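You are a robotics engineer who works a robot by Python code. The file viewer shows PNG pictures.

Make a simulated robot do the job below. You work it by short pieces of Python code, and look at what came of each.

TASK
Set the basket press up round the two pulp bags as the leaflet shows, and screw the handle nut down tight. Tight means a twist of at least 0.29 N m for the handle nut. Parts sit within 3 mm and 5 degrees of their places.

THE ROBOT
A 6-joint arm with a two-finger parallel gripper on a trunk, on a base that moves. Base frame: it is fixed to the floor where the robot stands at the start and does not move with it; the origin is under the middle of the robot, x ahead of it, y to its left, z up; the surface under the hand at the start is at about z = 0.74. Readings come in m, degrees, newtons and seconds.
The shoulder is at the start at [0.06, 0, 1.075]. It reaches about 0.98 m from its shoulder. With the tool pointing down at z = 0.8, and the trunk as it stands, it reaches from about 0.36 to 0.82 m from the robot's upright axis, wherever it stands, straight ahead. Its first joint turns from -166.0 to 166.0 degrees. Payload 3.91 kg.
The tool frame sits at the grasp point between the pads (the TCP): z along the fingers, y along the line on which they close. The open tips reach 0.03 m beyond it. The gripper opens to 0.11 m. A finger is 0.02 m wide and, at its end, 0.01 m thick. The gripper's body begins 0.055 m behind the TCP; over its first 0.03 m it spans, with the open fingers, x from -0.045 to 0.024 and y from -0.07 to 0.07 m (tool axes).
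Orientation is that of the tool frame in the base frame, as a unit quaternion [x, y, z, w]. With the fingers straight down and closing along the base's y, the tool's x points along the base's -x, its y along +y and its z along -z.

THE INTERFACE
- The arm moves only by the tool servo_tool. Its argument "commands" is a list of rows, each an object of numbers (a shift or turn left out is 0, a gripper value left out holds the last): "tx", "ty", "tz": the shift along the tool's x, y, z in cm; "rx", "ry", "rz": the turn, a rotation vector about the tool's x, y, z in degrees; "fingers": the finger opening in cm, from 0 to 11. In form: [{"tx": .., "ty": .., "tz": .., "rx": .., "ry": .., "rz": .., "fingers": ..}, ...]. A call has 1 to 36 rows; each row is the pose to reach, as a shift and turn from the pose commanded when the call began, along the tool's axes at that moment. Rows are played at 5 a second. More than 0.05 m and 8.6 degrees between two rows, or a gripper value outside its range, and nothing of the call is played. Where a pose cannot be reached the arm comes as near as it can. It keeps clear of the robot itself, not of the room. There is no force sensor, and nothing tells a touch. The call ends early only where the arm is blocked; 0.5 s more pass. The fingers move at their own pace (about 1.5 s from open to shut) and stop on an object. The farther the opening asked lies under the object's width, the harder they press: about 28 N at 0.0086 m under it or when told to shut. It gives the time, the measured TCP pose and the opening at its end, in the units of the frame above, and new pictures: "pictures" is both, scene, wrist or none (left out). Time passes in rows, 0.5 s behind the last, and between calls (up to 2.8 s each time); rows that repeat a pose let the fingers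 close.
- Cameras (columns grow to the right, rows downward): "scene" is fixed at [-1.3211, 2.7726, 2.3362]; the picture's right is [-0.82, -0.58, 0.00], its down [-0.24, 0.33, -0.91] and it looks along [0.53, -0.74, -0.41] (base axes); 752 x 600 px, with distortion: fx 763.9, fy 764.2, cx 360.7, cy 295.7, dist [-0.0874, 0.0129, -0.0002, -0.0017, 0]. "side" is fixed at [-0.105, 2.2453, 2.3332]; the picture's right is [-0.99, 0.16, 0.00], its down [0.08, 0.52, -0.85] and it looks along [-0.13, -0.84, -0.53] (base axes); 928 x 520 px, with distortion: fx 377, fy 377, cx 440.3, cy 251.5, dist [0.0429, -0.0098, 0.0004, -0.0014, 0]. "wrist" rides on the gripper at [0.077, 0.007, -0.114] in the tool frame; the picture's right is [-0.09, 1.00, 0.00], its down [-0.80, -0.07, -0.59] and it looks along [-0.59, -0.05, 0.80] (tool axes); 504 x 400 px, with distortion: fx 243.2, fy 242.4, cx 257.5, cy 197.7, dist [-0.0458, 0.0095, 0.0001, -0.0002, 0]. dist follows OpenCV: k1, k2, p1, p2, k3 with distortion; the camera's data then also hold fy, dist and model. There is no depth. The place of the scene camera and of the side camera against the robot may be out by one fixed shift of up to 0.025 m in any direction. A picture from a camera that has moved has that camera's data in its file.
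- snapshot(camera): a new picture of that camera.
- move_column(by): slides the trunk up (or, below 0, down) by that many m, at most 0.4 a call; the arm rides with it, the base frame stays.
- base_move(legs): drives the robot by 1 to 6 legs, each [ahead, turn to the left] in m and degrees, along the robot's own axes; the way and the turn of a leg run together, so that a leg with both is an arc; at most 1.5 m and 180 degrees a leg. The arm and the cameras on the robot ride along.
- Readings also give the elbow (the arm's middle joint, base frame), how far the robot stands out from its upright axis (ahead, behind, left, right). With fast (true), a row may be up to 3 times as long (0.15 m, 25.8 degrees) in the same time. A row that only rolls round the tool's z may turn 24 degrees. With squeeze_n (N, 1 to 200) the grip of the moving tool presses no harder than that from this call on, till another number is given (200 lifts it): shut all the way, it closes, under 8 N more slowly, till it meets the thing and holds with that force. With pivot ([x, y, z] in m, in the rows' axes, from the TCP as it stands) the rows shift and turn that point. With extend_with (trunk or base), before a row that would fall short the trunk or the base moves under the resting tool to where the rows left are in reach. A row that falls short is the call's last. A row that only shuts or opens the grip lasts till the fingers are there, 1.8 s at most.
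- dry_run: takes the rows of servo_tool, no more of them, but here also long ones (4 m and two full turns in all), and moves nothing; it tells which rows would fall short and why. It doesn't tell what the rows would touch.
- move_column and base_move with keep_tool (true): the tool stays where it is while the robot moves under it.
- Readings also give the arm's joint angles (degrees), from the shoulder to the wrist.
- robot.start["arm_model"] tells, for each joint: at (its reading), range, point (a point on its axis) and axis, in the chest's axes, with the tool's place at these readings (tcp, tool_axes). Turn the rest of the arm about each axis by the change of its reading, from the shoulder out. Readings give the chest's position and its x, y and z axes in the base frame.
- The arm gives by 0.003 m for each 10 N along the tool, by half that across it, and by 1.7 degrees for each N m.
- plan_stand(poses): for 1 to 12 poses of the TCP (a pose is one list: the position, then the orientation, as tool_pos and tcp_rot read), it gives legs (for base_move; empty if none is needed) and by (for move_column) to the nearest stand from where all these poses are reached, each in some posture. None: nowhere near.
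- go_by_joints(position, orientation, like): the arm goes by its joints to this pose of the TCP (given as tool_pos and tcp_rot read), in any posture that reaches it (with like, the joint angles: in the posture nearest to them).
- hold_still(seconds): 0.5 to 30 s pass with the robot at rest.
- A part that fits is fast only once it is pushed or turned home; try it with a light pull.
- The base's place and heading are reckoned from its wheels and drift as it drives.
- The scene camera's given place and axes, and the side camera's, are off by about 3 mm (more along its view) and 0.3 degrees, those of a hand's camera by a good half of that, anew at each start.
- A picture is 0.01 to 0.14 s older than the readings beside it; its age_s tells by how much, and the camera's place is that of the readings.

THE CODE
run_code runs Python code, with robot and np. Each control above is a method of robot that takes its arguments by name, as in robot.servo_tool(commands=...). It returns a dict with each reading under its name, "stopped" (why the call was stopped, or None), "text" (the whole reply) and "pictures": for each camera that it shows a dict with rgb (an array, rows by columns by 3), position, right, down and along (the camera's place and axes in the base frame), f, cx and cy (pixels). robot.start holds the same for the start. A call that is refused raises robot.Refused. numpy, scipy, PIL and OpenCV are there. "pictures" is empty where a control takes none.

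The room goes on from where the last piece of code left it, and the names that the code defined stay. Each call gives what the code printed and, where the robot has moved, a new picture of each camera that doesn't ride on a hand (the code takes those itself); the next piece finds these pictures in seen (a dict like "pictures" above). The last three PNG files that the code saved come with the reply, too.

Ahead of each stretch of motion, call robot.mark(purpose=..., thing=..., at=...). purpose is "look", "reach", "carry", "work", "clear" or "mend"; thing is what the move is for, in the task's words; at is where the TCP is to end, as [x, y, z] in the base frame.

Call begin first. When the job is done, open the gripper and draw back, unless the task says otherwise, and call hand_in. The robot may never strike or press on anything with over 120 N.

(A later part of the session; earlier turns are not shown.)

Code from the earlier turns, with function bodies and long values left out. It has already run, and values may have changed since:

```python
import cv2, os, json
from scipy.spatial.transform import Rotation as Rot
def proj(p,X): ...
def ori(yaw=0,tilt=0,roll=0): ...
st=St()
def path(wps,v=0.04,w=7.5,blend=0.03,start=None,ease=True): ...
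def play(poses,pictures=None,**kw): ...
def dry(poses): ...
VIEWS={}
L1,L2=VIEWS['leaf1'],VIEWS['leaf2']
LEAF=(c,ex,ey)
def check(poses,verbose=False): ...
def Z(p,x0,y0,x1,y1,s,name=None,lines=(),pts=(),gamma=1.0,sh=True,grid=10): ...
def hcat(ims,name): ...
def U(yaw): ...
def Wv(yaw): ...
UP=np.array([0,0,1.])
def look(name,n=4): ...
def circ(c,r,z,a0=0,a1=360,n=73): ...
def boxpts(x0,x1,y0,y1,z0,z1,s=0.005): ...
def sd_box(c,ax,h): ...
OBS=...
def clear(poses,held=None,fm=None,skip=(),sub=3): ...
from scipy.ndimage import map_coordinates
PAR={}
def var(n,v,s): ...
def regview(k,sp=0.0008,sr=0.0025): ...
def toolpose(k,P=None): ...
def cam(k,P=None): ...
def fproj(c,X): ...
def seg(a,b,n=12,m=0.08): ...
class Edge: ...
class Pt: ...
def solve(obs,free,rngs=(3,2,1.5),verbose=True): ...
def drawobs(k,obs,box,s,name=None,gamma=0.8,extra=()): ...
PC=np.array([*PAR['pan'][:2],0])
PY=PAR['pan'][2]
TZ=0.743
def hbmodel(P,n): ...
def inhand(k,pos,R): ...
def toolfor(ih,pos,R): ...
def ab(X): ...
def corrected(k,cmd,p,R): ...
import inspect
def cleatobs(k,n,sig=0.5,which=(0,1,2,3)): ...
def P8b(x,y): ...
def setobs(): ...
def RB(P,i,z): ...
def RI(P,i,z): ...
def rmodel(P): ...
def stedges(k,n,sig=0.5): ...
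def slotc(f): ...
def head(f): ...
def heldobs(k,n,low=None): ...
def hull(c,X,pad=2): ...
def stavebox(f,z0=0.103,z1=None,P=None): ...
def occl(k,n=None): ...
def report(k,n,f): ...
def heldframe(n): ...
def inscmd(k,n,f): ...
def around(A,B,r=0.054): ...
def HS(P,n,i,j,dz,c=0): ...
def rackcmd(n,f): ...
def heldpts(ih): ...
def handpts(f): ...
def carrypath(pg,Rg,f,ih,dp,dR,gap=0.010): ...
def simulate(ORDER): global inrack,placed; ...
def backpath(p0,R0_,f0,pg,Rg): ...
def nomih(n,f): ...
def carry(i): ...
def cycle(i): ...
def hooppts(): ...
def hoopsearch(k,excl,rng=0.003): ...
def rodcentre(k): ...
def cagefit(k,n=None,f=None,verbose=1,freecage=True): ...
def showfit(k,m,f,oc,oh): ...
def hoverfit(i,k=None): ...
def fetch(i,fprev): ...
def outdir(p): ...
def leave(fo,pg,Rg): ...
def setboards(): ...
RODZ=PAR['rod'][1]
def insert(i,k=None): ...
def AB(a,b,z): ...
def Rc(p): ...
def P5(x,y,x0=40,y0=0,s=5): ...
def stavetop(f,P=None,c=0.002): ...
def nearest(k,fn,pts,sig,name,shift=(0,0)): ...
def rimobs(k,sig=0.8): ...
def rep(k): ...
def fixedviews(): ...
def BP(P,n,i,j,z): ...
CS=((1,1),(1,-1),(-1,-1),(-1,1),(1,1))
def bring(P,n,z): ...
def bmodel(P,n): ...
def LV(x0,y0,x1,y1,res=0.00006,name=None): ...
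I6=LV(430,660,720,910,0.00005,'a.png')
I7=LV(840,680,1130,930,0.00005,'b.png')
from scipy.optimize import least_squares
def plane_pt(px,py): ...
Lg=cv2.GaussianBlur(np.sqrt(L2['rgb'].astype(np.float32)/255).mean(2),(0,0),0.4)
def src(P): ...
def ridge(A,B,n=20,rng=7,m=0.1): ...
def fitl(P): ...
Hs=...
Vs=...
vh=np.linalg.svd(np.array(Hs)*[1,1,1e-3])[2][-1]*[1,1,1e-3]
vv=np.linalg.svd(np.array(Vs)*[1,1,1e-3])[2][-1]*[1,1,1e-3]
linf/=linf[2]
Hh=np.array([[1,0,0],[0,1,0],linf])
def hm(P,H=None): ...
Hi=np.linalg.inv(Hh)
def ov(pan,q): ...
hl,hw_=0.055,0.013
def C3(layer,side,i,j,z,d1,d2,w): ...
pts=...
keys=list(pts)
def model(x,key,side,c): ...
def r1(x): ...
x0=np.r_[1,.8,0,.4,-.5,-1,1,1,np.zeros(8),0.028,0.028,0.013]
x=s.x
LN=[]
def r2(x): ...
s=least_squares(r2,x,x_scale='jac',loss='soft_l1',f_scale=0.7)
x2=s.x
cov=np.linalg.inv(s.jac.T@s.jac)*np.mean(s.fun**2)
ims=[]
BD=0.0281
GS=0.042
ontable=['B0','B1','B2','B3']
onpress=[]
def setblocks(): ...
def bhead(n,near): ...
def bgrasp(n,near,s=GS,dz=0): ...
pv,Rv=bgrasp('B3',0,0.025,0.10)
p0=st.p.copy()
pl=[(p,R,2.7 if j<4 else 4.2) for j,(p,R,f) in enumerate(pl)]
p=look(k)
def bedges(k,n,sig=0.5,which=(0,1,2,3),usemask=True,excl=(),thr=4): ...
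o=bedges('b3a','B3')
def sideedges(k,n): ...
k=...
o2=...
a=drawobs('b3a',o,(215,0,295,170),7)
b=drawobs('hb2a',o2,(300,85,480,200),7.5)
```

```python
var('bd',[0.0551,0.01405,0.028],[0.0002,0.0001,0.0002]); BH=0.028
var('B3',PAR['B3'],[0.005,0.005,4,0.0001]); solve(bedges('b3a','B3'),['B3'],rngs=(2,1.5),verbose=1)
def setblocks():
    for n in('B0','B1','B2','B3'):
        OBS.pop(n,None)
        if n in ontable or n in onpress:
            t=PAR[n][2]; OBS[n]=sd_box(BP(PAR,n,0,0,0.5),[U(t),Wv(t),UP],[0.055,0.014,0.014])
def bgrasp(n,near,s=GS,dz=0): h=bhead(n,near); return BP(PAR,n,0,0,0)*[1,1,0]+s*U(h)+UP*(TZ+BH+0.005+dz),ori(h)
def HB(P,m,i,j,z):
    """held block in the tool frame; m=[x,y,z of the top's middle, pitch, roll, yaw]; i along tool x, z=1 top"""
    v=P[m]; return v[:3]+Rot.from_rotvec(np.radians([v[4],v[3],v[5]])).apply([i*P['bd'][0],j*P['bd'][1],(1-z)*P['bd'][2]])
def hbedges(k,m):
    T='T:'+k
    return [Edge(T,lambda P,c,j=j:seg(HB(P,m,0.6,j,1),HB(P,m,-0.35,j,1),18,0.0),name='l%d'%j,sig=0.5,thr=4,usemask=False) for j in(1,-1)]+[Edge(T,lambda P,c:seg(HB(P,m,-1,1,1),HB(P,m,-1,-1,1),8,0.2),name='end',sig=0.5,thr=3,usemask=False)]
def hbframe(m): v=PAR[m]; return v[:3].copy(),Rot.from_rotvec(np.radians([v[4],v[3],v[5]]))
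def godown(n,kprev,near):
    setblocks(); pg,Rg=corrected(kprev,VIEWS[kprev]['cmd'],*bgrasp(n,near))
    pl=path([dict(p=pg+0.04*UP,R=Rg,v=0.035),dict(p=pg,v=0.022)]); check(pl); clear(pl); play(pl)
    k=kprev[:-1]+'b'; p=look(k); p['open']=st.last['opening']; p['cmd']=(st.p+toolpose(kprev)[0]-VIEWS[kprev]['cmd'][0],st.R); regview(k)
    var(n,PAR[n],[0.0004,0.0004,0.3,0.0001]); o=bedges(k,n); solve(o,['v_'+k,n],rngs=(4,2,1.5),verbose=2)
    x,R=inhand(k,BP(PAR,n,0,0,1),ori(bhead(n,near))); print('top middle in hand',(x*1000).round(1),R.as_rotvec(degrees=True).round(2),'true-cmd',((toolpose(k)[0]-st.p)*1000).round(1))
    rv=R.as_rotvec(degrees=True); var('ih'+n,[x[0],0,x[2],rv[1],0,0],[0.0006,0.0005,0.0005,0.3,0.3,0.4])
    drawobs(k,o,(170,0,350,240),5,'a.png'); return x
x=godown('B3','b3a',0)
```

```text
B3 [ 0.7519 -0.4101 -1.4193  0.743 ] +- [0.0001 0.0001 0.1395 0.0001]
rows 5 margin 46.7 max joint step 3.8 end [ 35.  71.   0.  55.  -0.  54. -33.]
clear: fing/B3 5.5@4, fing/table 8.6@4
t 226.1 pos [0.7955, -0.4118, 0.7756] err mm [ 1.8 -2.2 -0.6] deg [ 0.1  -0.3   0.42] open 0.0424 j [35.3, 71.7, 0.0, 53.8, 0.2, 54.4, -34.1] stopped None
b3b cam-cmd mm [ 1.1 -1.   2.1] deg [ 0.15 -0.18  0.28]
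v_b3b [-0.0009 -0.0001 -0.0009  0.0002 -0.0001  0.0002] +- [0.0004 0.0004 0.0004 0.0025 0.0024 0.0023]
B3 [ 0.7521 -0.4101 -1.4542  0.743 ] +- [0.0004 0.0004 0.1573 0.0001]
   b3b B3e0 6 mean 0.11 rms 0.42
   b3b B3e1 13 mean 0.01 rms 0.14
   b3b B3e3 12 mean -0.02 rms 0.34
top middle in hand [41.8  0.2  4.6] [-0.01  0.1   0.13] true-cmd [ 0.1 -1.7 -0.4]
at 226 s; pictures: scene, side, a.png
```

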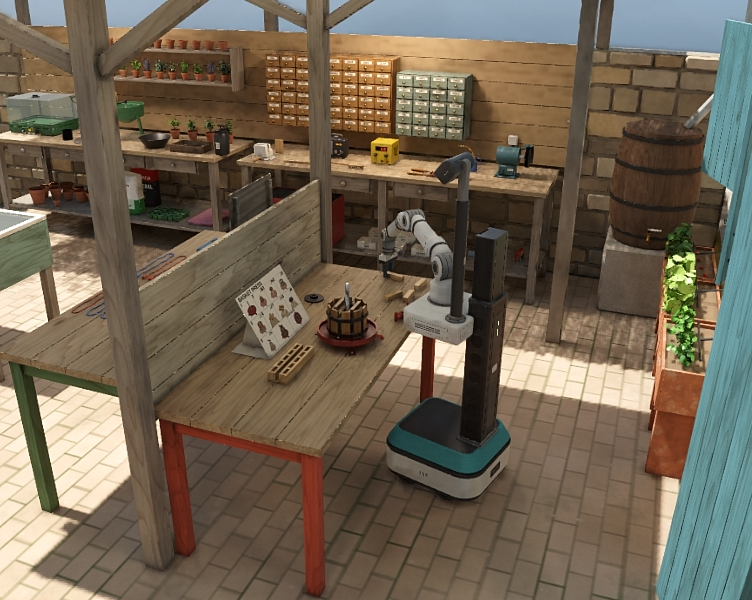

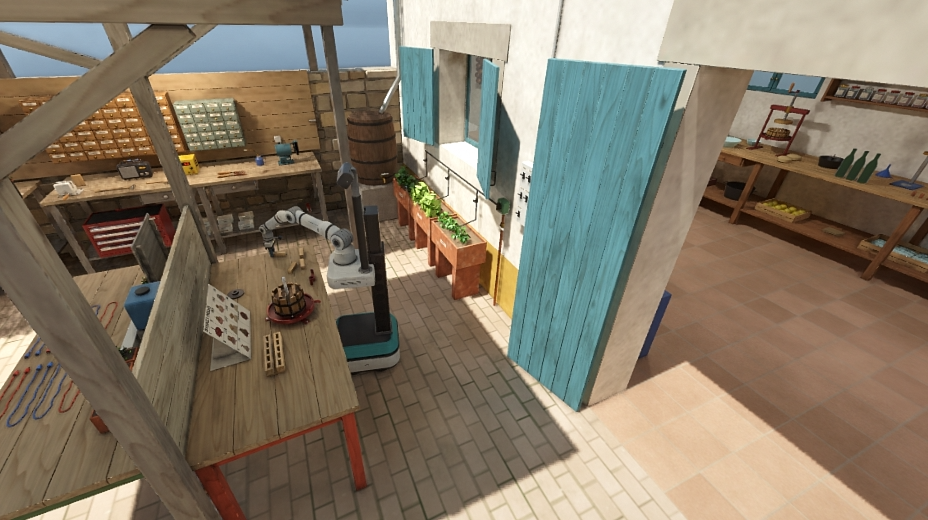

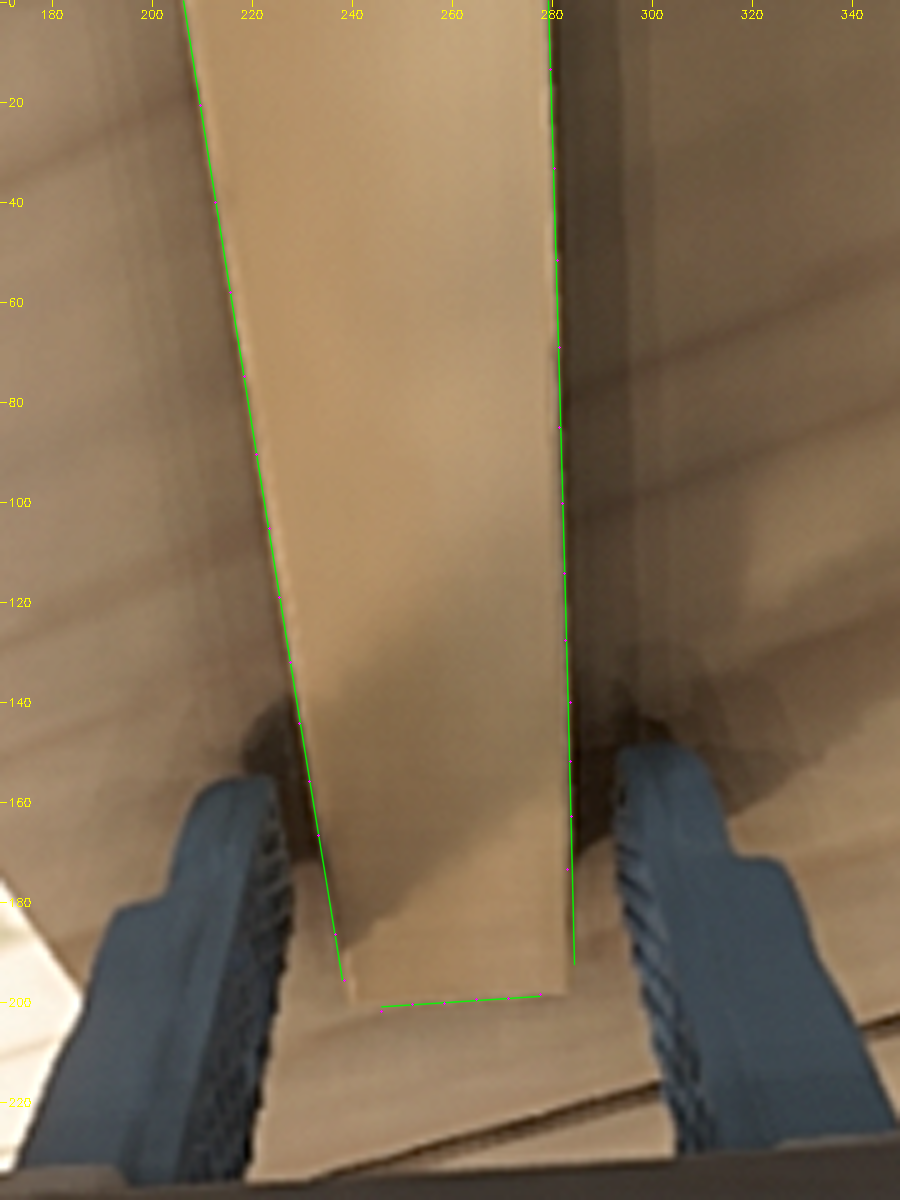

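```python
CLT=0.884+0.0372
def bheld(m): o,R=hbframe(m); return o+R.apply(boxpts(-.055,.055,-.014,.014,0,BH,.004))
def btool(m,X,h,dz=0):
    """tool pose for the block's foot middle at X, heading h"""
    return toolfor(hbframe(m),np.array(X)+UP*(BH+dz),ori(h))
ERR_P=np.array([0.0,-0.001,-0.0005]); EROT_P=Rot.from_rotvec([-0.1,-0.15,0.05],degrees=True)
def bcmd(m,X,h): p,R=btool(m,X,h); return p-ERR_P,EROT_P.inv()*R
def wp(m,X,h,**kw): p,R=bcmd(m,X,h); return dict(p=p,R=R,**kw)
n='B3'; m='ihB3'; ontable.remove(n); setblocks(); H1=PY-90
p0,R0_=st.p.copy(),st.R
pl=path([dict(p=p0+0.015*UP,v=0.02),dict(p=p0+0.06*UP+[0,0.015,0]),dict(p=p0+0.14*UP+[-0.01,0.12,0],R=ori(2)),wp(m,AB(-0.28,-0.125,0.955),8),wp(m,AB(-0.04,-0.092,0.955),H1),wp(m,AB(0.02,-0.082,0.953),H1,v=0.035),wp(m,AB(0.041,-0.055,0.949),H1,v=0.03),wp(m,AB(0.037,-0.008,0.943),H1,v=0.028),wp(m,AB(0.031,0,0.937),H1,v=0.012),wp(m,AB(0.030,0,CLT+0.008),H1,v=0.01)],start=(p0,R0_,0),v=0.045,w=8)
check(pl); res=clear(pl,held=bheld(m),fm=2.8,skip=('table',)); dry(pl)
assert min(v[0] for v in res.values())>0.004
play([(p0,R0_,0)]); assert 0.024<st.last['opening']<0.030
robot.mark(purpose='carry',thing='block',at=[float(x) for x in btool(m,AB(BD,0,CLT),H1)[0]])
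play(pl)
k='b3h'; p=look(k); p['open']=st.last['opening']; p['cmd']=(st.p+ERR_P,st.R); regview(k,0.001)
c=cam(k); pt,Rt=toolpose(k)
Z(c,0,0,504,240,3.8,'a.png',gamma=0.8,grid=20,lines=[stavetop(f) for f in range(10)]+[hbmodel(PAR,b)[1] for b in('hN','hF')]+[circ(PC,0.006,RODZ),circ(PC,PAR['rim'][0],PAR['rim'][2])]+[(pt+Rt.apply([HB(PAR,m,i,j,1) for i,j in CS]),(255,0,255))])
```

```text
rows 26 margin 37.0 max joint step 6.6 end [-44.  27.   0. 110.   0.  43.  29.]
clear: held/stv8 5.2@25, held/stv1 5.3@25, body/rod 7.0@25, held/rod 7.8@25, held/cleatF 8.1@25, held/cleatN 8.4@25, fing/stv8 13.0@25, fing/stv9 16.2@25, fing/cleatF 16.3@25, held/stv2 18.7@25, held/stv7 19.0@25, held/stv0 19.2@25, held/stv9 19.3@25, fing/rod 23.7@25, fing/stv7 25.7@25, held/stv6 29.9@19, held/stv5 30.7@18, held/boards 32.0@25
every row is in reach
t 227.2 pos [0.794, -0.4127, 0.7768] err mm [ 0.3 -3.1  0.6] deg [ 0.22 -0.3  -0.16] open 0.0271 j [35.3, 71.7, 0.0, 53.7, 0.2, 54.6, -33.8] stopped None
t 232.7 pos [0.5694, 0.3409, 0.9631] err mm [-0.4 -1.   0.7] deg [ 0.09  0.09 -0.07] open 0.0267 j [-43.3, 27.1, 0.0, 110.2, 0.2, 42.5, 28.7] stopped None
b3h cam-cmd mm [-0.4 -1.1  0.5] deg [ 0.18  0.02 -0.12]
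at 233 s; pictures: scene, side, a.png
```

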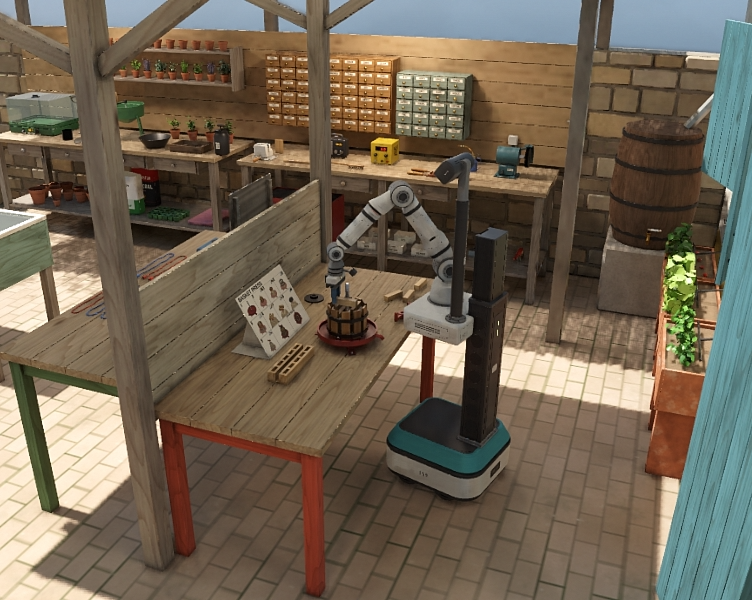

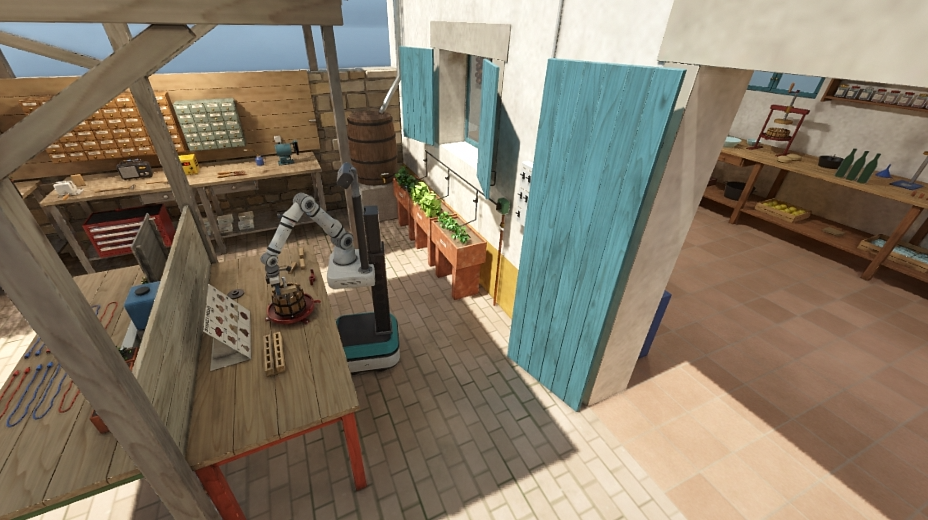

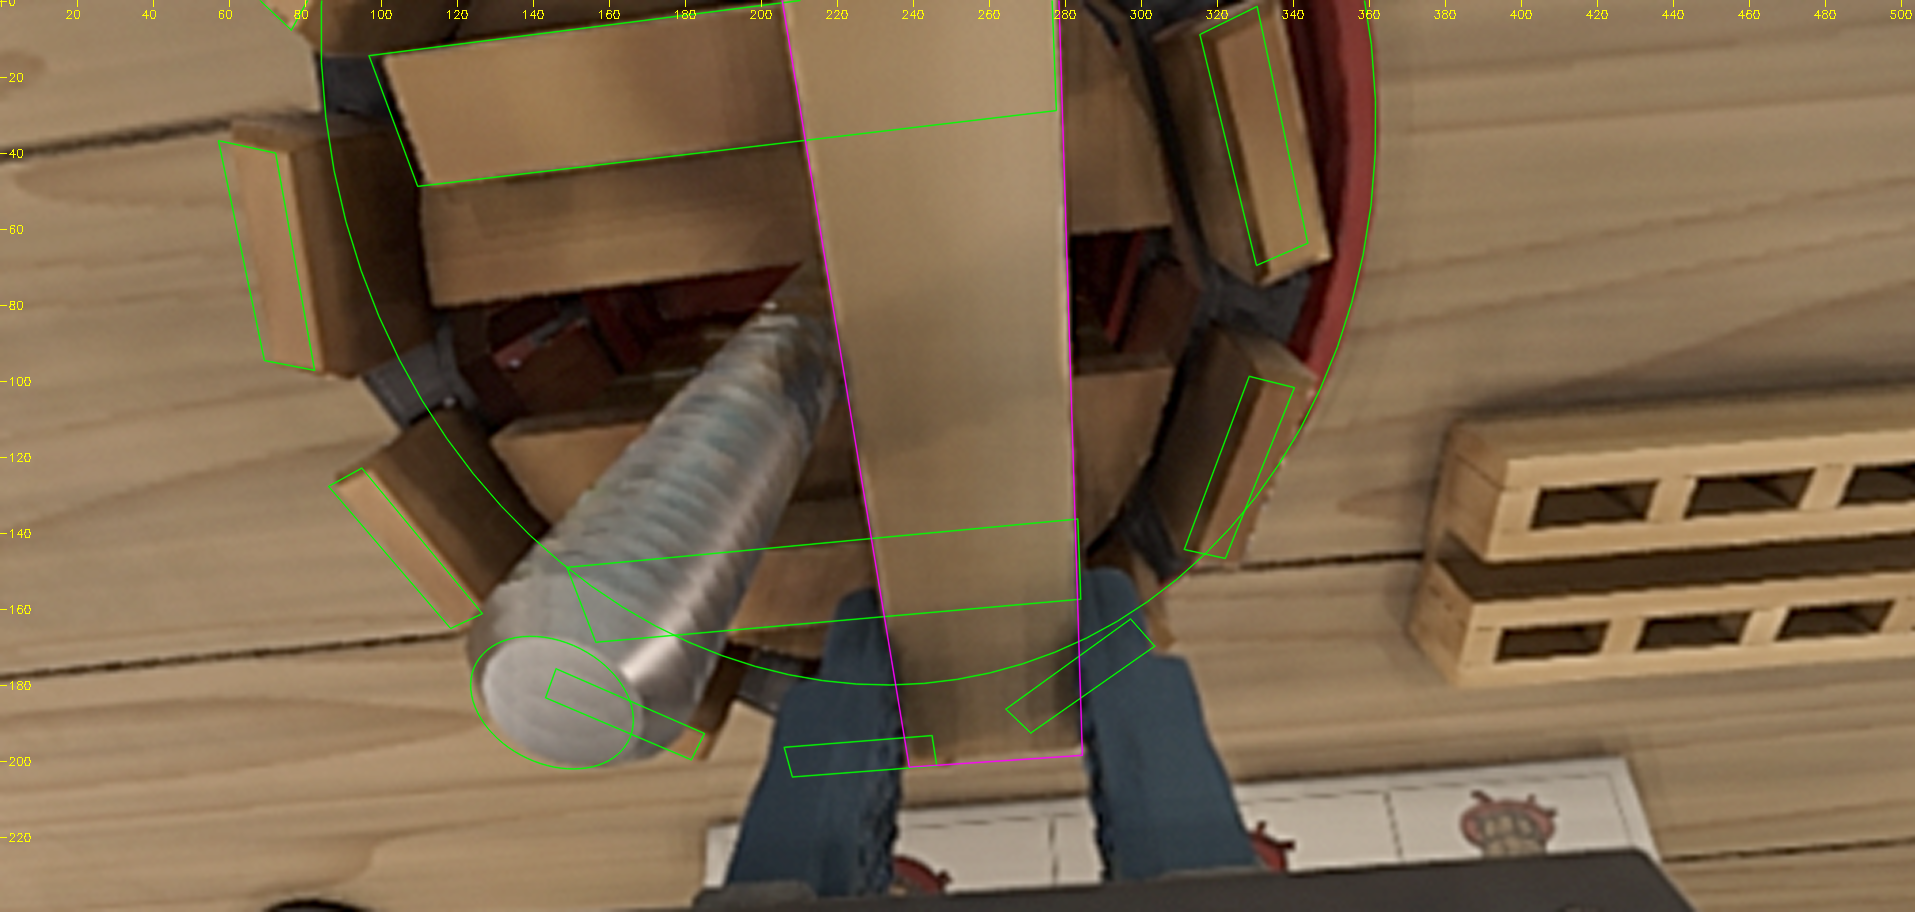

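```python
def rodcentre(k,rng=10):
    c=cam(k); X=np.r_[PC[:2],RODZ]
    if (X-c['position'])@c['along']<0.03: return None
    L=VIEWS[k]['lab']; A=fproj(c,circ(PC,0.0052,RODZ,n=37)); B=fproj(c,circ(PC,0.0064,RODZ,n=37)); u0=fproj(c,X[None])[0]
    if not(25<u0[0]<480 and 20<u0[1]<210): return None
    s=lambda U_,d:np.stack([map_coordinates(L[...,ch],[U_[:,1]+d[1],U_[:,0]+d[0]],order=1) for ch in range(3)],1)
    def sc(d): a=s(A,d); return np.sqrt(np.linalg.norm(a-s(B,d),axis=1)).mean()-0.12*a.std(0).mean()
    b=max((sc((a,b)),a,b) for a in np.arange(-rng,rng+.1,1) for b in np.arange(-rng,rng+.1,1))
    b=max((sc((a,b_)),a,b_) for a in b[1]+np.arange(-1,1.1,.2) for b_ in b[2]+np.arange(-1,1.1,.2))
    return u0+b[1:]
def pressobs(k,heldhull=(),blocks=None,extra_excl=()):
    c=cam(k); blocks=onpress if blocks is None else blocks
    rod=[hull(c,np.vstack([circ(PC,0.0095,0.90,n=16),circ(PC,0.0095,RODZ,n=16)]),3)]
    bh={n:hull(c,np.vstack([bring(PAR,n,0),bring(PAR,n,1)]),3) for n in blocks}
    top=rod+list(heldhull)+list(extra_excl); up=top+list(bh.values())
    cage=[hull(c,np.vstack([circ(PC,0.094,0.888,n=24),circ(PC,0.094,0.79,n=24),circ(PC,0.088,0.921,n=24)]),3)]
    o=[Edge(k,lambda P,c:circ(P['pan'],P['rim'][0],P['rim'][2],0,360,120),name='rim',sig=0.8,excl=up+cage,thr=4)]
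    for b in('hN','hF'):
        for e in cleatobs(k,b,0.8): e.excl=up; o.append(e)
    for f in range(10):
        for i in range(4): o.append(Edge(k,lambda P,c,f=f,i=i:seg(stavetop(f,P)[i],stavetop(f,P)[i+1],5 if i%2==0 else 2,0.15 if i%2==0 else 0.3),name='s%d'%f,sig=1.5,thr=3,excl=up))
    ob=[]
    for n in blocks:
        ex=top+[bh[q] for q in blocks if PAR[q][3]>PAR[n][3]+0.01]
        if PAR[n][3]>0.94: ex=[hull(c,np.vstack([circ(PC,0.0095,0.97,n=16),circ(PC,0.0095,RODZ,n=16)]),3)]+list(heldhull)+list(extra_excl)
        ob+=bedges(k,n,0.6,excl=ex)
    return o,ob
def pressfit(k,heldhull=(),extra_excl=(),rod=True):
    rc=rodcentre(k) if rod else None; pr=[]
    if rc is not None:
        pr=[Pt(k,lambda P,c:np.r_[P['pan'][:2],P['rod'][1]],rc,0.6,'rodtop')]; solve(pr,['v_'+k],rngs=(0,),verbose=0)
    o,ob=pressobs(k,heldhull,extra_excl=extra_excl); o+=pr
    solve(o,['v_'+k],rngs=(3,2),verbose=0)
    for b in('hN','hF'): var(b,PAR[b],[0.0005,0.0005,0.4,0.0001])
    var('cF',PAR['cF'],[0.0003,0.0003,0.2,0.0001,0.02,0.02])
    for n in onpress: var(n,PAR[n],[0.001,0.001,1,0.0003])
    if ob: solve(ob,list(onpress),rngs=(4,2),verbose=0)
    solve(o+ob,['v_'+k,'hN','hF','cF']+list(onpress),rngs=(1.5,1.5),verbose=0)
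    rep(k)
    for n in onpress: print(n,ab(BP(PAR,n,0,0,0)),round((PAR[n][2]-PY+45)%90-45,2))
    return o+ob
def blockhover(k,m):
    oh=hbedges(k,m); solve(oh,[m],rngs=(3,1.5),verbose=2)
    hh=[hull(cam('T:'+k),[HB(PAR,m,i,j,z) for i in(0.9,-1) for j in(1,-1) for z in(0,1)],3)]
    o=pressfit(k,hh); pt,Rt=toolpose(k)
    X=pt+Rt.apply(HB(PAR,m,0,0,0)); e=Rt.apply(HB(PAR,m,-1,0,0)-HB(PAR,m,1,0,0))
    print('held block foot',ab(X),'turn',round((np.degrees(np.arctan2(e[1],e[0]))-PY+45)%90-45,2),'pitch',round(np.degrees(e[2]/0.11),2))
    drawobs(k,o,(0,0,504,240),3.8,'a.png',extra=[circ(PC,0.006,RODZ)]+[(pt+Rt.apply(e.fn(PAR,None)),(255,0,255)) for e in oh])
blockhover('b3h','ihB3')
```

```text
ihB3 [ 0.0427 -0.0001  0.0049  0.2607  0.0419 -0.1187] +- [0.0003 0.     0.0003 0.2735 0.2973 0.1352]
   T:b3h l1 18 mean 0.04 rms 0.34
   T:b3h l-1 18 mean -0.02 rms 0.24
   T:b3h end 7 mean -0.07 rms 0.26
cage [ -0.3  -0.2 784.9] 104.97 hN [ -0.6   0.8 884. ] 194.5 hF [  0.1  -0.2 884. ] 15.0
tool [ 29.4 -41.3 963. ] true-cmd [-0.3 -1.7  0.6] [-0.    0.1  -0.06] y axis heading 104.49 y up 0.0027
held block foot [ 29.5   1.7 930.2] turn 0.01 pitch -0.38
at 233 s; pictures: a.png
```

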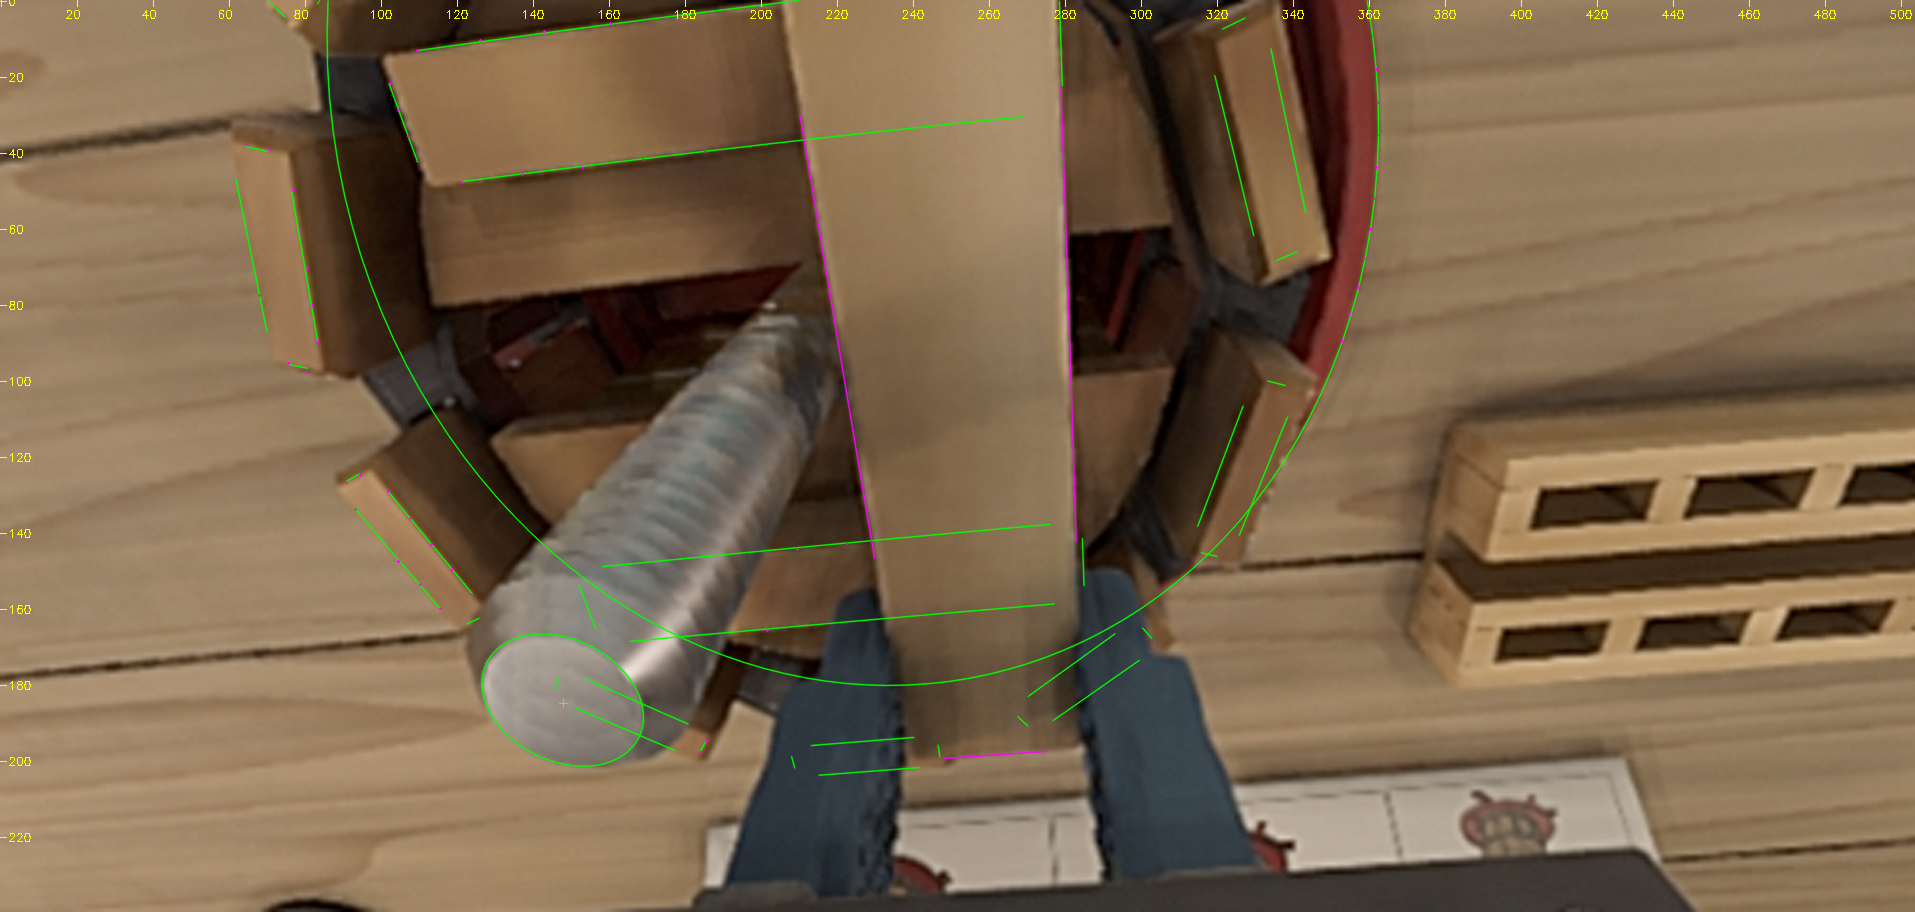

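```python
exec(inspect.getsource(pressfit).replace("solve(o,['v_'+k],rngs=(3,2),verbose=0)","solve(o,['v_'+k],rngs=(4.5,3.5,2.5),verbose=0)").replace("rngs=(1.5,1.5)","rngs=(2.5,2)"))
blockhover('b3h','ihB3')
k='b3h'; m='ihB3'
def setdown(k,m,X,h,press=0.0008):
    cmd=(st.p.copy(),st.R); g=lambda dz:(*corrected(k,cmd,*btool(m,X,h,dz)),0)
    play([g(0.005),g(0.002),g(-press)])
    k2=k[:-1]+'d'; p=look(k2); p['open']=st.last['opening']; p['cmd']=(st.p+toolpose(k)[0]-cmd[0]+press*UP,st.R); regview(k2,0.001)
    var(m,PAR[m],[0.0003,0.0003,0.0003,0.5,0.3,0.3]); blockhover(k2,m); return k2
k2=setdown(k,m,AB(BD,0,CLT),H1)
```

```text
ihB3 [ 0.0427 -0.0001  0.0049  0.2609  0.0429 -0.1185] +- [0.0003 0.     0.0003 0.2734 0.2973 0.1351]
   T:b3h l1 18 mean 0.04 rms 0.34
   T:b3h l-1 18 mean -0.02 rms 0.22
   T:b3h end 7 mean -0.07 rms 0.27
cage [  0.4  -0.5 785. ] 104.9 hN [ -0.4   0.6 884. ] 194.6 hF [  0.1  -0.2 884. ] 15.0
tool [ 29.  -41.5 962.2] true-cmd [ 0.  -2.  -0.2] [ 0.1   0.21 -0.03] y axis heading 104.52 y up 0.005
held block foot [ 29.2   1.4 929.4] turn 0.04 pitch -0.47
t 233.8 pos [0.5706, 0.3395, 0.9522] err mm [-0.6 -1.8 -1.5] deg [ 0.19 -0.21 -0.15] open 0.0267 j [-43.2, 27.9, 0.0, 110.6, -0.6, 40.8, 29.4] stopped None
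b3d cam-cmd mm [-0.2 -0.9  0.5] deg [ 0.17 -0.15 -0.24]
ihB3 [ 0.0428 -0.0001  0.0049  0.389   0.0445 -0.0973] +- [0.0002 0.     0.0002 0.3315 0.2965 0.1288]
   T:b3d l1 18 mean 0.07 rms 0.31
   T:b3d l-1 18 mean -0.08 rms 0.34
   T:b3d end 7 mean -0.04 rms 0.22
cage [  0.6  -0.7 785. ] 104.86 hN [ -0.3   0.5 884. ] 194.6 hF [  0.1  -0.3 884. ] 15.0
tool [ 27.5 -43.4 953.6] true-cmd [ 0.8 -2.4 -0.2] [ 0.18  0.05 -0.07] y axis heading 104.44 y up 0.0013
held block foot [ 27.5  -0.6 920.4] turn -0.06 pitch 0.06
at 234 s; pictures: scene, side, a.png
```

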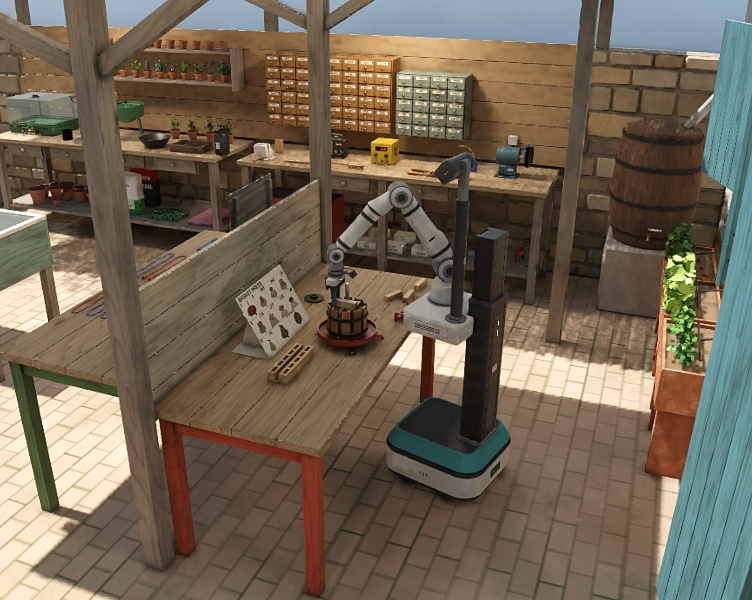

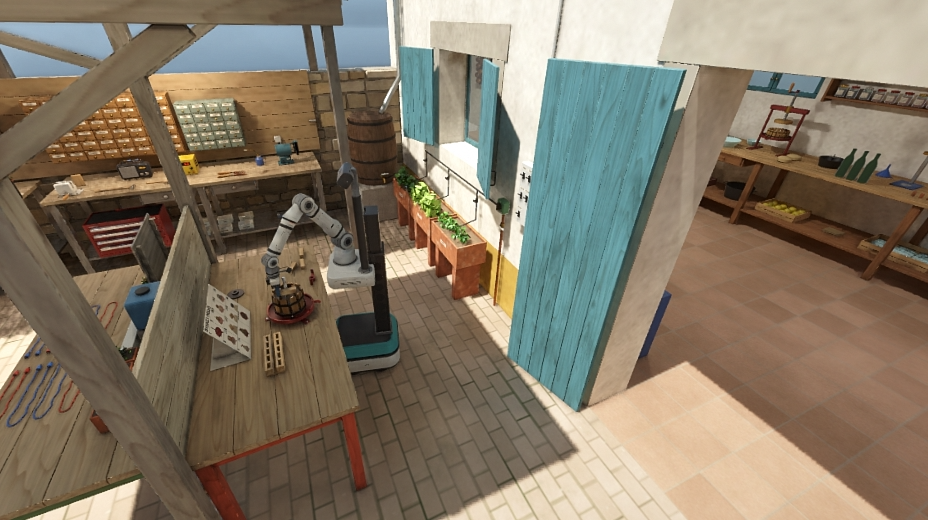

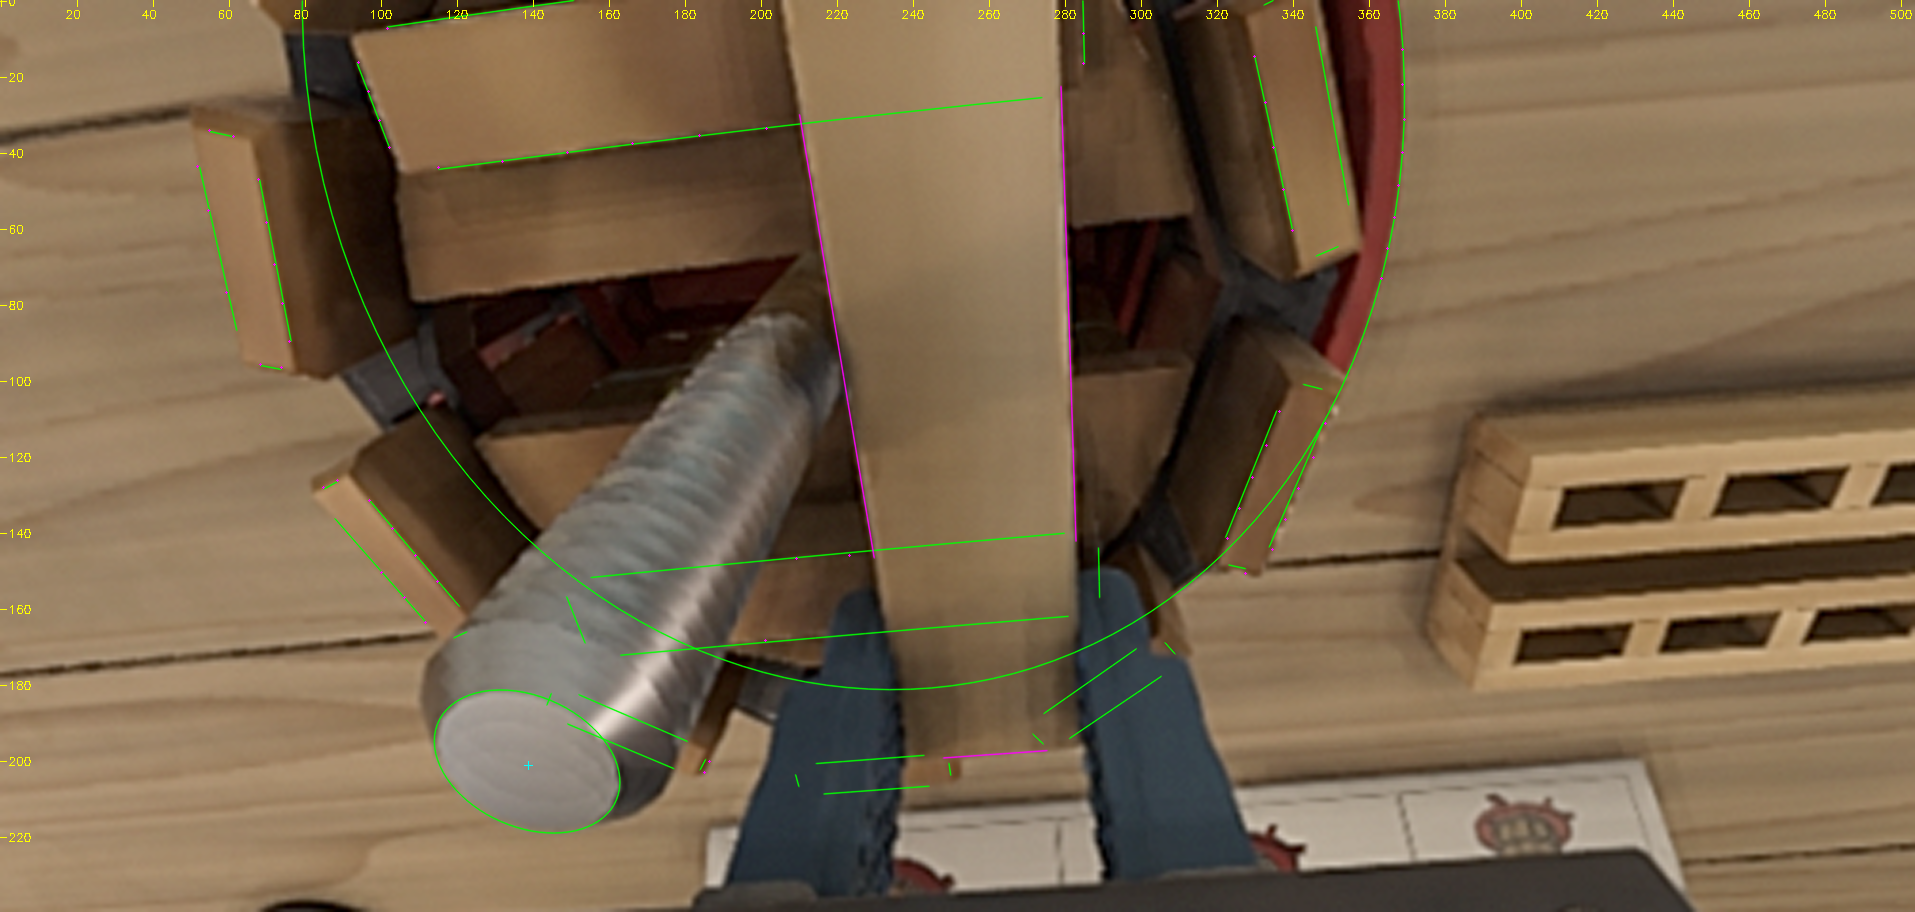

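```python
def record(k,m,n,z0):
    pt,Rt=toolpose(k); X=pt+Rt.apply(HB(PAR,m,0,0,0)); e=Rt.apply(HB(PAR,m,-1,0,0)-HB(PAR,m,1,0,0))
    var(n,[X[0],X[1],np.degrees(np.arctan2(e[1],e[0])),z0],[0.001,0.001,1,0.0003]); onpress.append(n); setblocks()
record(k2,'ihB3','B3',CLT)
def tonext(n,near,mids,name):
    p0,R0_=st.p.copy(),st.R; p1=p0-0.0012*outdir(p0); pv,Rv=bgrasp(n,near,0.025,0.10)
    fw=-R0_.apply([1,0,0])
    pl=path([dict(p=p1+0.014*UP+0.002*fw,v=0.016),dict(p=p1+0.042*UP+0.008*fw,v=0.028)]+mids(p1+0.05*UP+0.012*fw,pv)+[dict(p=pv,R=Rv)],start=(p1,R0_,4.2),v=0.044,w=8)
    check(pl); st.f=4.2; res=clear(pl); st.f=0; dry(pl); assert min(v[0] for v in res.values())>0.003
    robot.mark(purpose='clear',thing='block',at=[float(x) for x in pl[2][0]])
    play([(p0,R0_,4.2)]+pl[:3])
    robot.mark(purpose='reach',thing='block',at=[float(x) for x in bgrasp(n,near)[0]])
    play(pl[3:])
    k=name; p=look(k); p['open']=st.last['opening']; regview(k)
    var(n,PAR[n],[0.005,0.005,3,0.0001]); o=bedges(k,n); solve(o,[n],rngs=(6,2,1.5),verbose=2)
    drawobs(k,o,(0,0,504,240),3.8,'b.png',extra=[bring(PAR,q,1) for q in ontable if q!=n])
tonext('B0',80,lambda p,pv:[dict(p=p-0.03*U(PY)+0.008*UP),dict(p=AB(-0.14,-0.06,1.0),R=ori(38)),dict(p=(AB(-0.14,-0.06,1.0)+pv)/2+0.015*UP,R=ori(62))],'b0a')
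```

```text
rows 16 margin 21.4 max joint step 12.2 end [  23.   32.    0.  121.   -0.   27. -103.]
clear: fing/B3 4.7@0, fing/stv8 6.8@0, body/rod 7.6@0, fing/stv9 7.8@0, fing/cleatF 10.2@0, fing/stv7 22.0@0, fing/rod 24.3@0, fing/boards 34.1@0, fing/stv6 34.4@0
every row is in reach
t 235.3 pos [0.5864, 0.323, 1.0056] err mm [ 1.2 -1.9 -0.3] deg [ 0.19 -0.21 -0.15] open 0.042 j [-40.7, 23.0, 0.0, 108.6, -0.4, 47.7, 26.6] stopped None
t 238.6 pos [0.6212, -0.1715, 0.8747] err mm [ 0.7 -0.3 -1.3] deg [ 0.15 -0.18  0.02] open 0.042 j [22.8, 32.1, 0.0, 121.0, 0.3, 26.7, -102.9] stopped None
b0a cam-cmd mm [ 2.  -0.5 -0.7] deg [-0.09 -0.09 -0.05]
B0 [ 0.6159 -0.1943 79.8785  0.7432] +- [0.0001 0.0001 0.1405 0.0001]
   b0a B0e0 6 mean -0.35 rms 0.37
   b0a B0e1 16 mean 0.15 rms 0.16
   b0a B0e2 6 mean -0.19 rms 0.23
   b0a B0e3 16 mean 0.16 rms 0.22
at 239 s; pictures: scene, side, b.png
```

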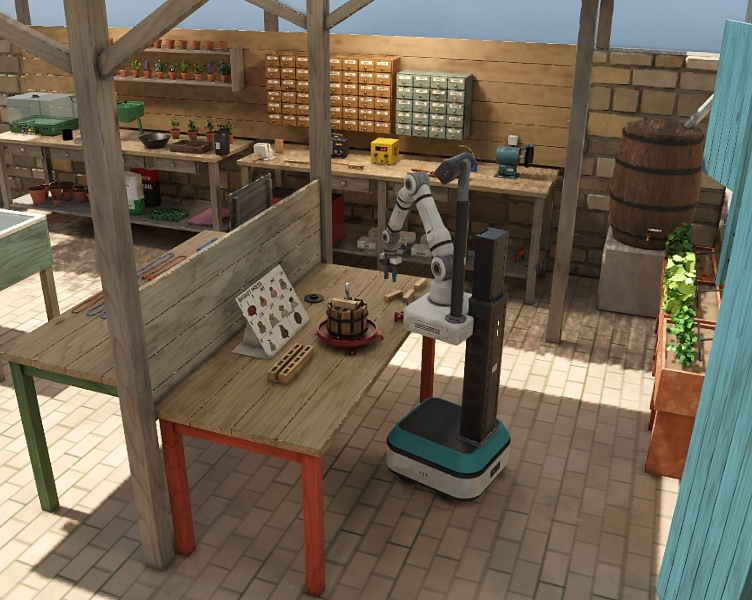

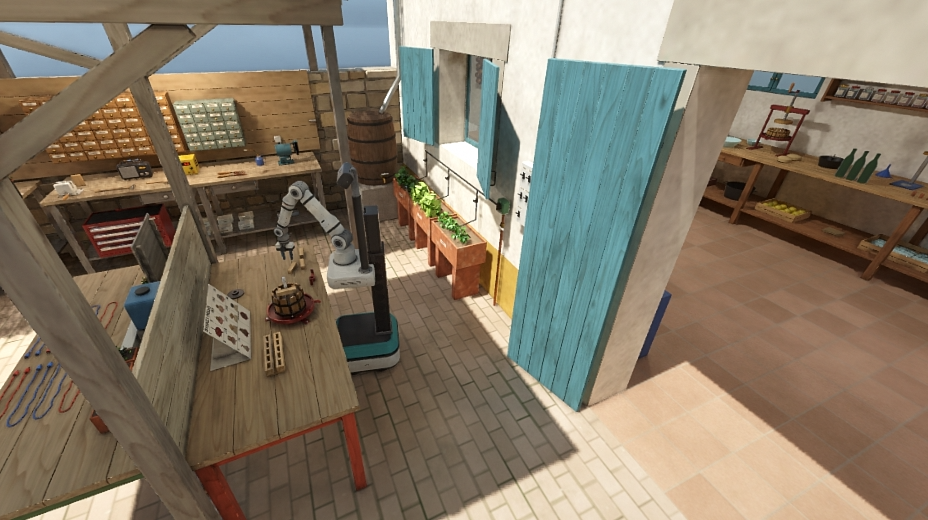

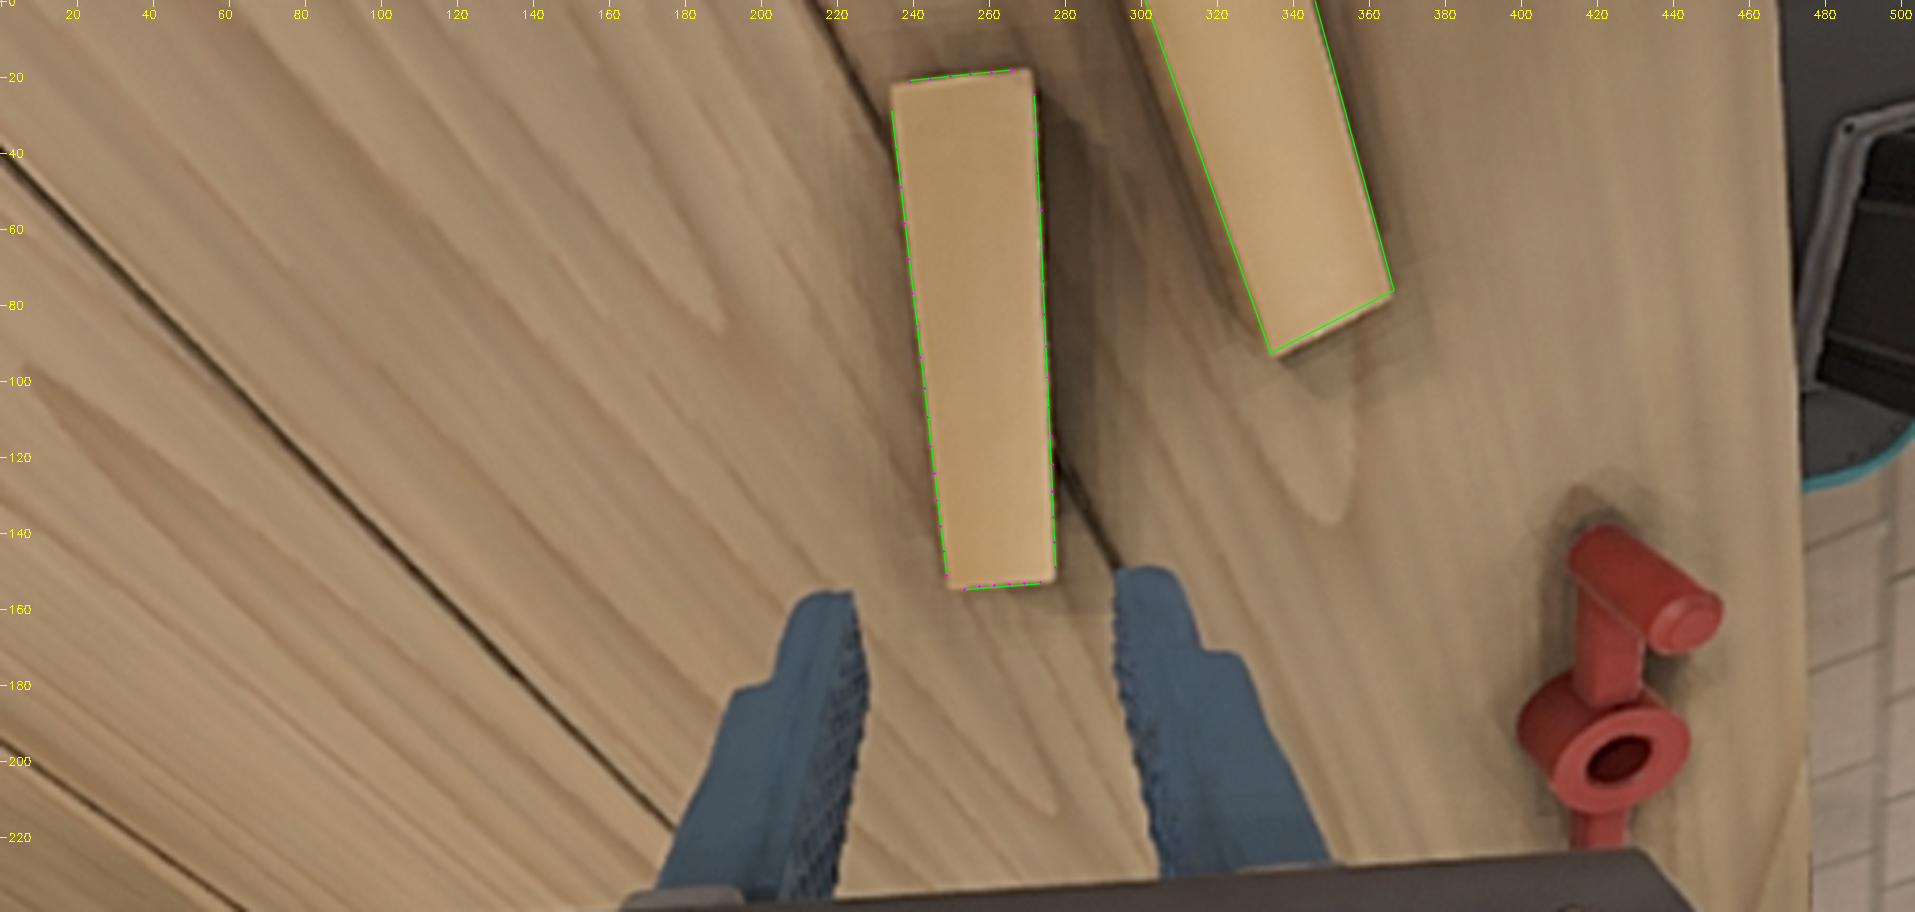

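```python
x=godown('B0','b0a',80)
assert abs(x[0]-GS)<0.003 and abs(x[1])<0.003 and 0.002<x[2]<0.008
def grabcarry(n,wps,X,h,k):
    m='ih'+n; ontable.remove(n); setblocks(); p0,R0_=st.p.copy(),st.R
    pl=path([dict(p=p0+0.015*UP,v=0.02),dict(p=p0+0.055*UP,v=0.04)]+wps(p0,m),start=(p0,R0_,0),v=0.045,w=8)
    check(pl); res=clear(pl,held=bheld(m),fm=2.8,skip=('table',)); dry(pl)
    assert min(v[0] for v in res.values())>0.004
    play([(p0,R0_,0)]); assert 0.024<st.last['opening']<0.030
    robot.mark(purpose='carry',thing='block',at=[float(x) for x in btool(m,X,h)[0]])
    play(pl)
    p=look(k); p['open']=st.last['opening']; p['cmd']=(st.p+ERR_P,st.R); regview(k,0.001); blockhover(k,m)
ERR_P=np.array([0.0002,-0.0016,-0.0003]); EROT_P=Rot.from_rotvec([0.05,0,0],degrees=True)
grabcarry('B0',lambda p0,m:[dict(p=p0+0.125*UP+[-0.002,0.05,0],R=ori(68)),wp(m,AB(-0.24,-0.012,0.945),42),wp(m,AB(-0.10,0,0.952),H1+4),wp(m,AB(-0.046,0,0.946),H1,v=0.032),wp(m,AB(-0.032,0,0.938),H1,v=0.014),wp(m,AB(-0.0305,0,CLT+0.008),H1,v=0.01)],AB(-BD,0,CLT),H1,'b0h')
```

```text
rows 5 margin 25.4 max joint step 3.9 end [  20.   45.    0.  120.   -0.   15. -100.]
clear: fing/B0 6.0@3, fing/table 9.1@4
t 240.0 pos [0.623, -0.154, 0.7762] err mm [ 0.6 -1.3 -0.5] deg [ 0.08 -0.34 -0.12] open 0.042 j [20.5, 45.4, 0.0, 120.0, 0.5, 14.4, -100.7] stopped None
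b0b cam-cmd mm [ 1.6 -0.8 -1.8] deg [-0.12 -0.23 -0.19]
v_b0b [ 0.0002  0.0003 -0.0001  0.0004 -0.0002  0.0007] +- [0.0004 0.0004 0.0004 0.0024 0.0025 0.0023]
B0 [ 0.6158 -0.1943 79.7176  0.7432] +- [0.0004 0.0004 0.1517 0.0001]
   b0b B0e0 5 mean -0.06 rms 0.33
   b0b B0e1 14 mean 0.01 rms 0.21
   b0b B0e3 14 mean 0.01 rms 0.28
top middle in hand [41.9  0.4  4.4] [-0.11  0.01  0.11] true-cmd [ 1.3 -0.5 -1.1]
rows 17 margin 21.6 max joint step 12.8 end [-37.  25.   0. 115.  -0.  41.  23.]
clear: held/rod 5.7@16, held/stv3 5.8@16, held/stv6 6.0@16, body/rod 7.0@16, held/cleatF 7.9@16, held/cleatN 8.0@16, fing/stv6 12.5@16, fing/cleatF 15.8@16, fing/stv5 17.8@16, held/stv2 18.6@16, held/stv7 18.9@16, fing/B3 19.4@16, held/stv4 20.3@14, held/stv5 20.4@14, held/B1 22.6@0, fing/rod 23.7@16, fing/stv7 25.4@16, held/B3 28.4@16, held/boards 31.9@16, fing/boards 39.8@16
every row is in reach
t 240.7 pos [0.6229, -0.1536, 0.7761] err mm [ 0.5 -0.9 -0.6] deg [ 0.   -0.25 -0.12] open 0.0272 j [20.4, 45.4, 0.0, 120.0, 0.4, 14.4, -100.5] stopped None
t 244.6 pos [0.5841, 0.2818, 0.9601] err mm [-0.9 -2.2 -1.8] deg [ 0.11 -0.45  0.1 ] open 0.0272 j [-37.0, 24.5, 0.0, 115.2, -0.2, 40.0, 22.3] stopped None
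b0h cam-cmd mm [-0.4 -0.9  0.8] deg [ 0.3  -0.29  0.17]
ihB0 [ 0.0427 -0.      0.0039  0.1597  0.0629  0.2191] +- [0.0003 0.     0.0003 0.2724 0.296  0.1327]
   T:b0h l1 18 mean 0.10 rms 0.18
   T:b0h l-1 18 mean -0.11 rms 0.24
   T:b0h end 8 mean -0.06 rms 0.16
cage [  0.7  -0.8 785.1] 104.71 hN [ -0.3   0.6 884. ] 194.6 hF [  0.1  -0.1 884. ] 15.0
tool [-30.2 -41.8 960.8] true-cmd [-0.  -1.4 -1.1] [ 0.16 -0.17  0.17] y axis heading 104.77 y up 0.001
B3 [ 27.4  -0.6 920.9] -0.38
held block foot [-30.4   0.9 928.7] turn -0.05 pitch 0.04
at 245 s; pictures: scene, side, a.png
```

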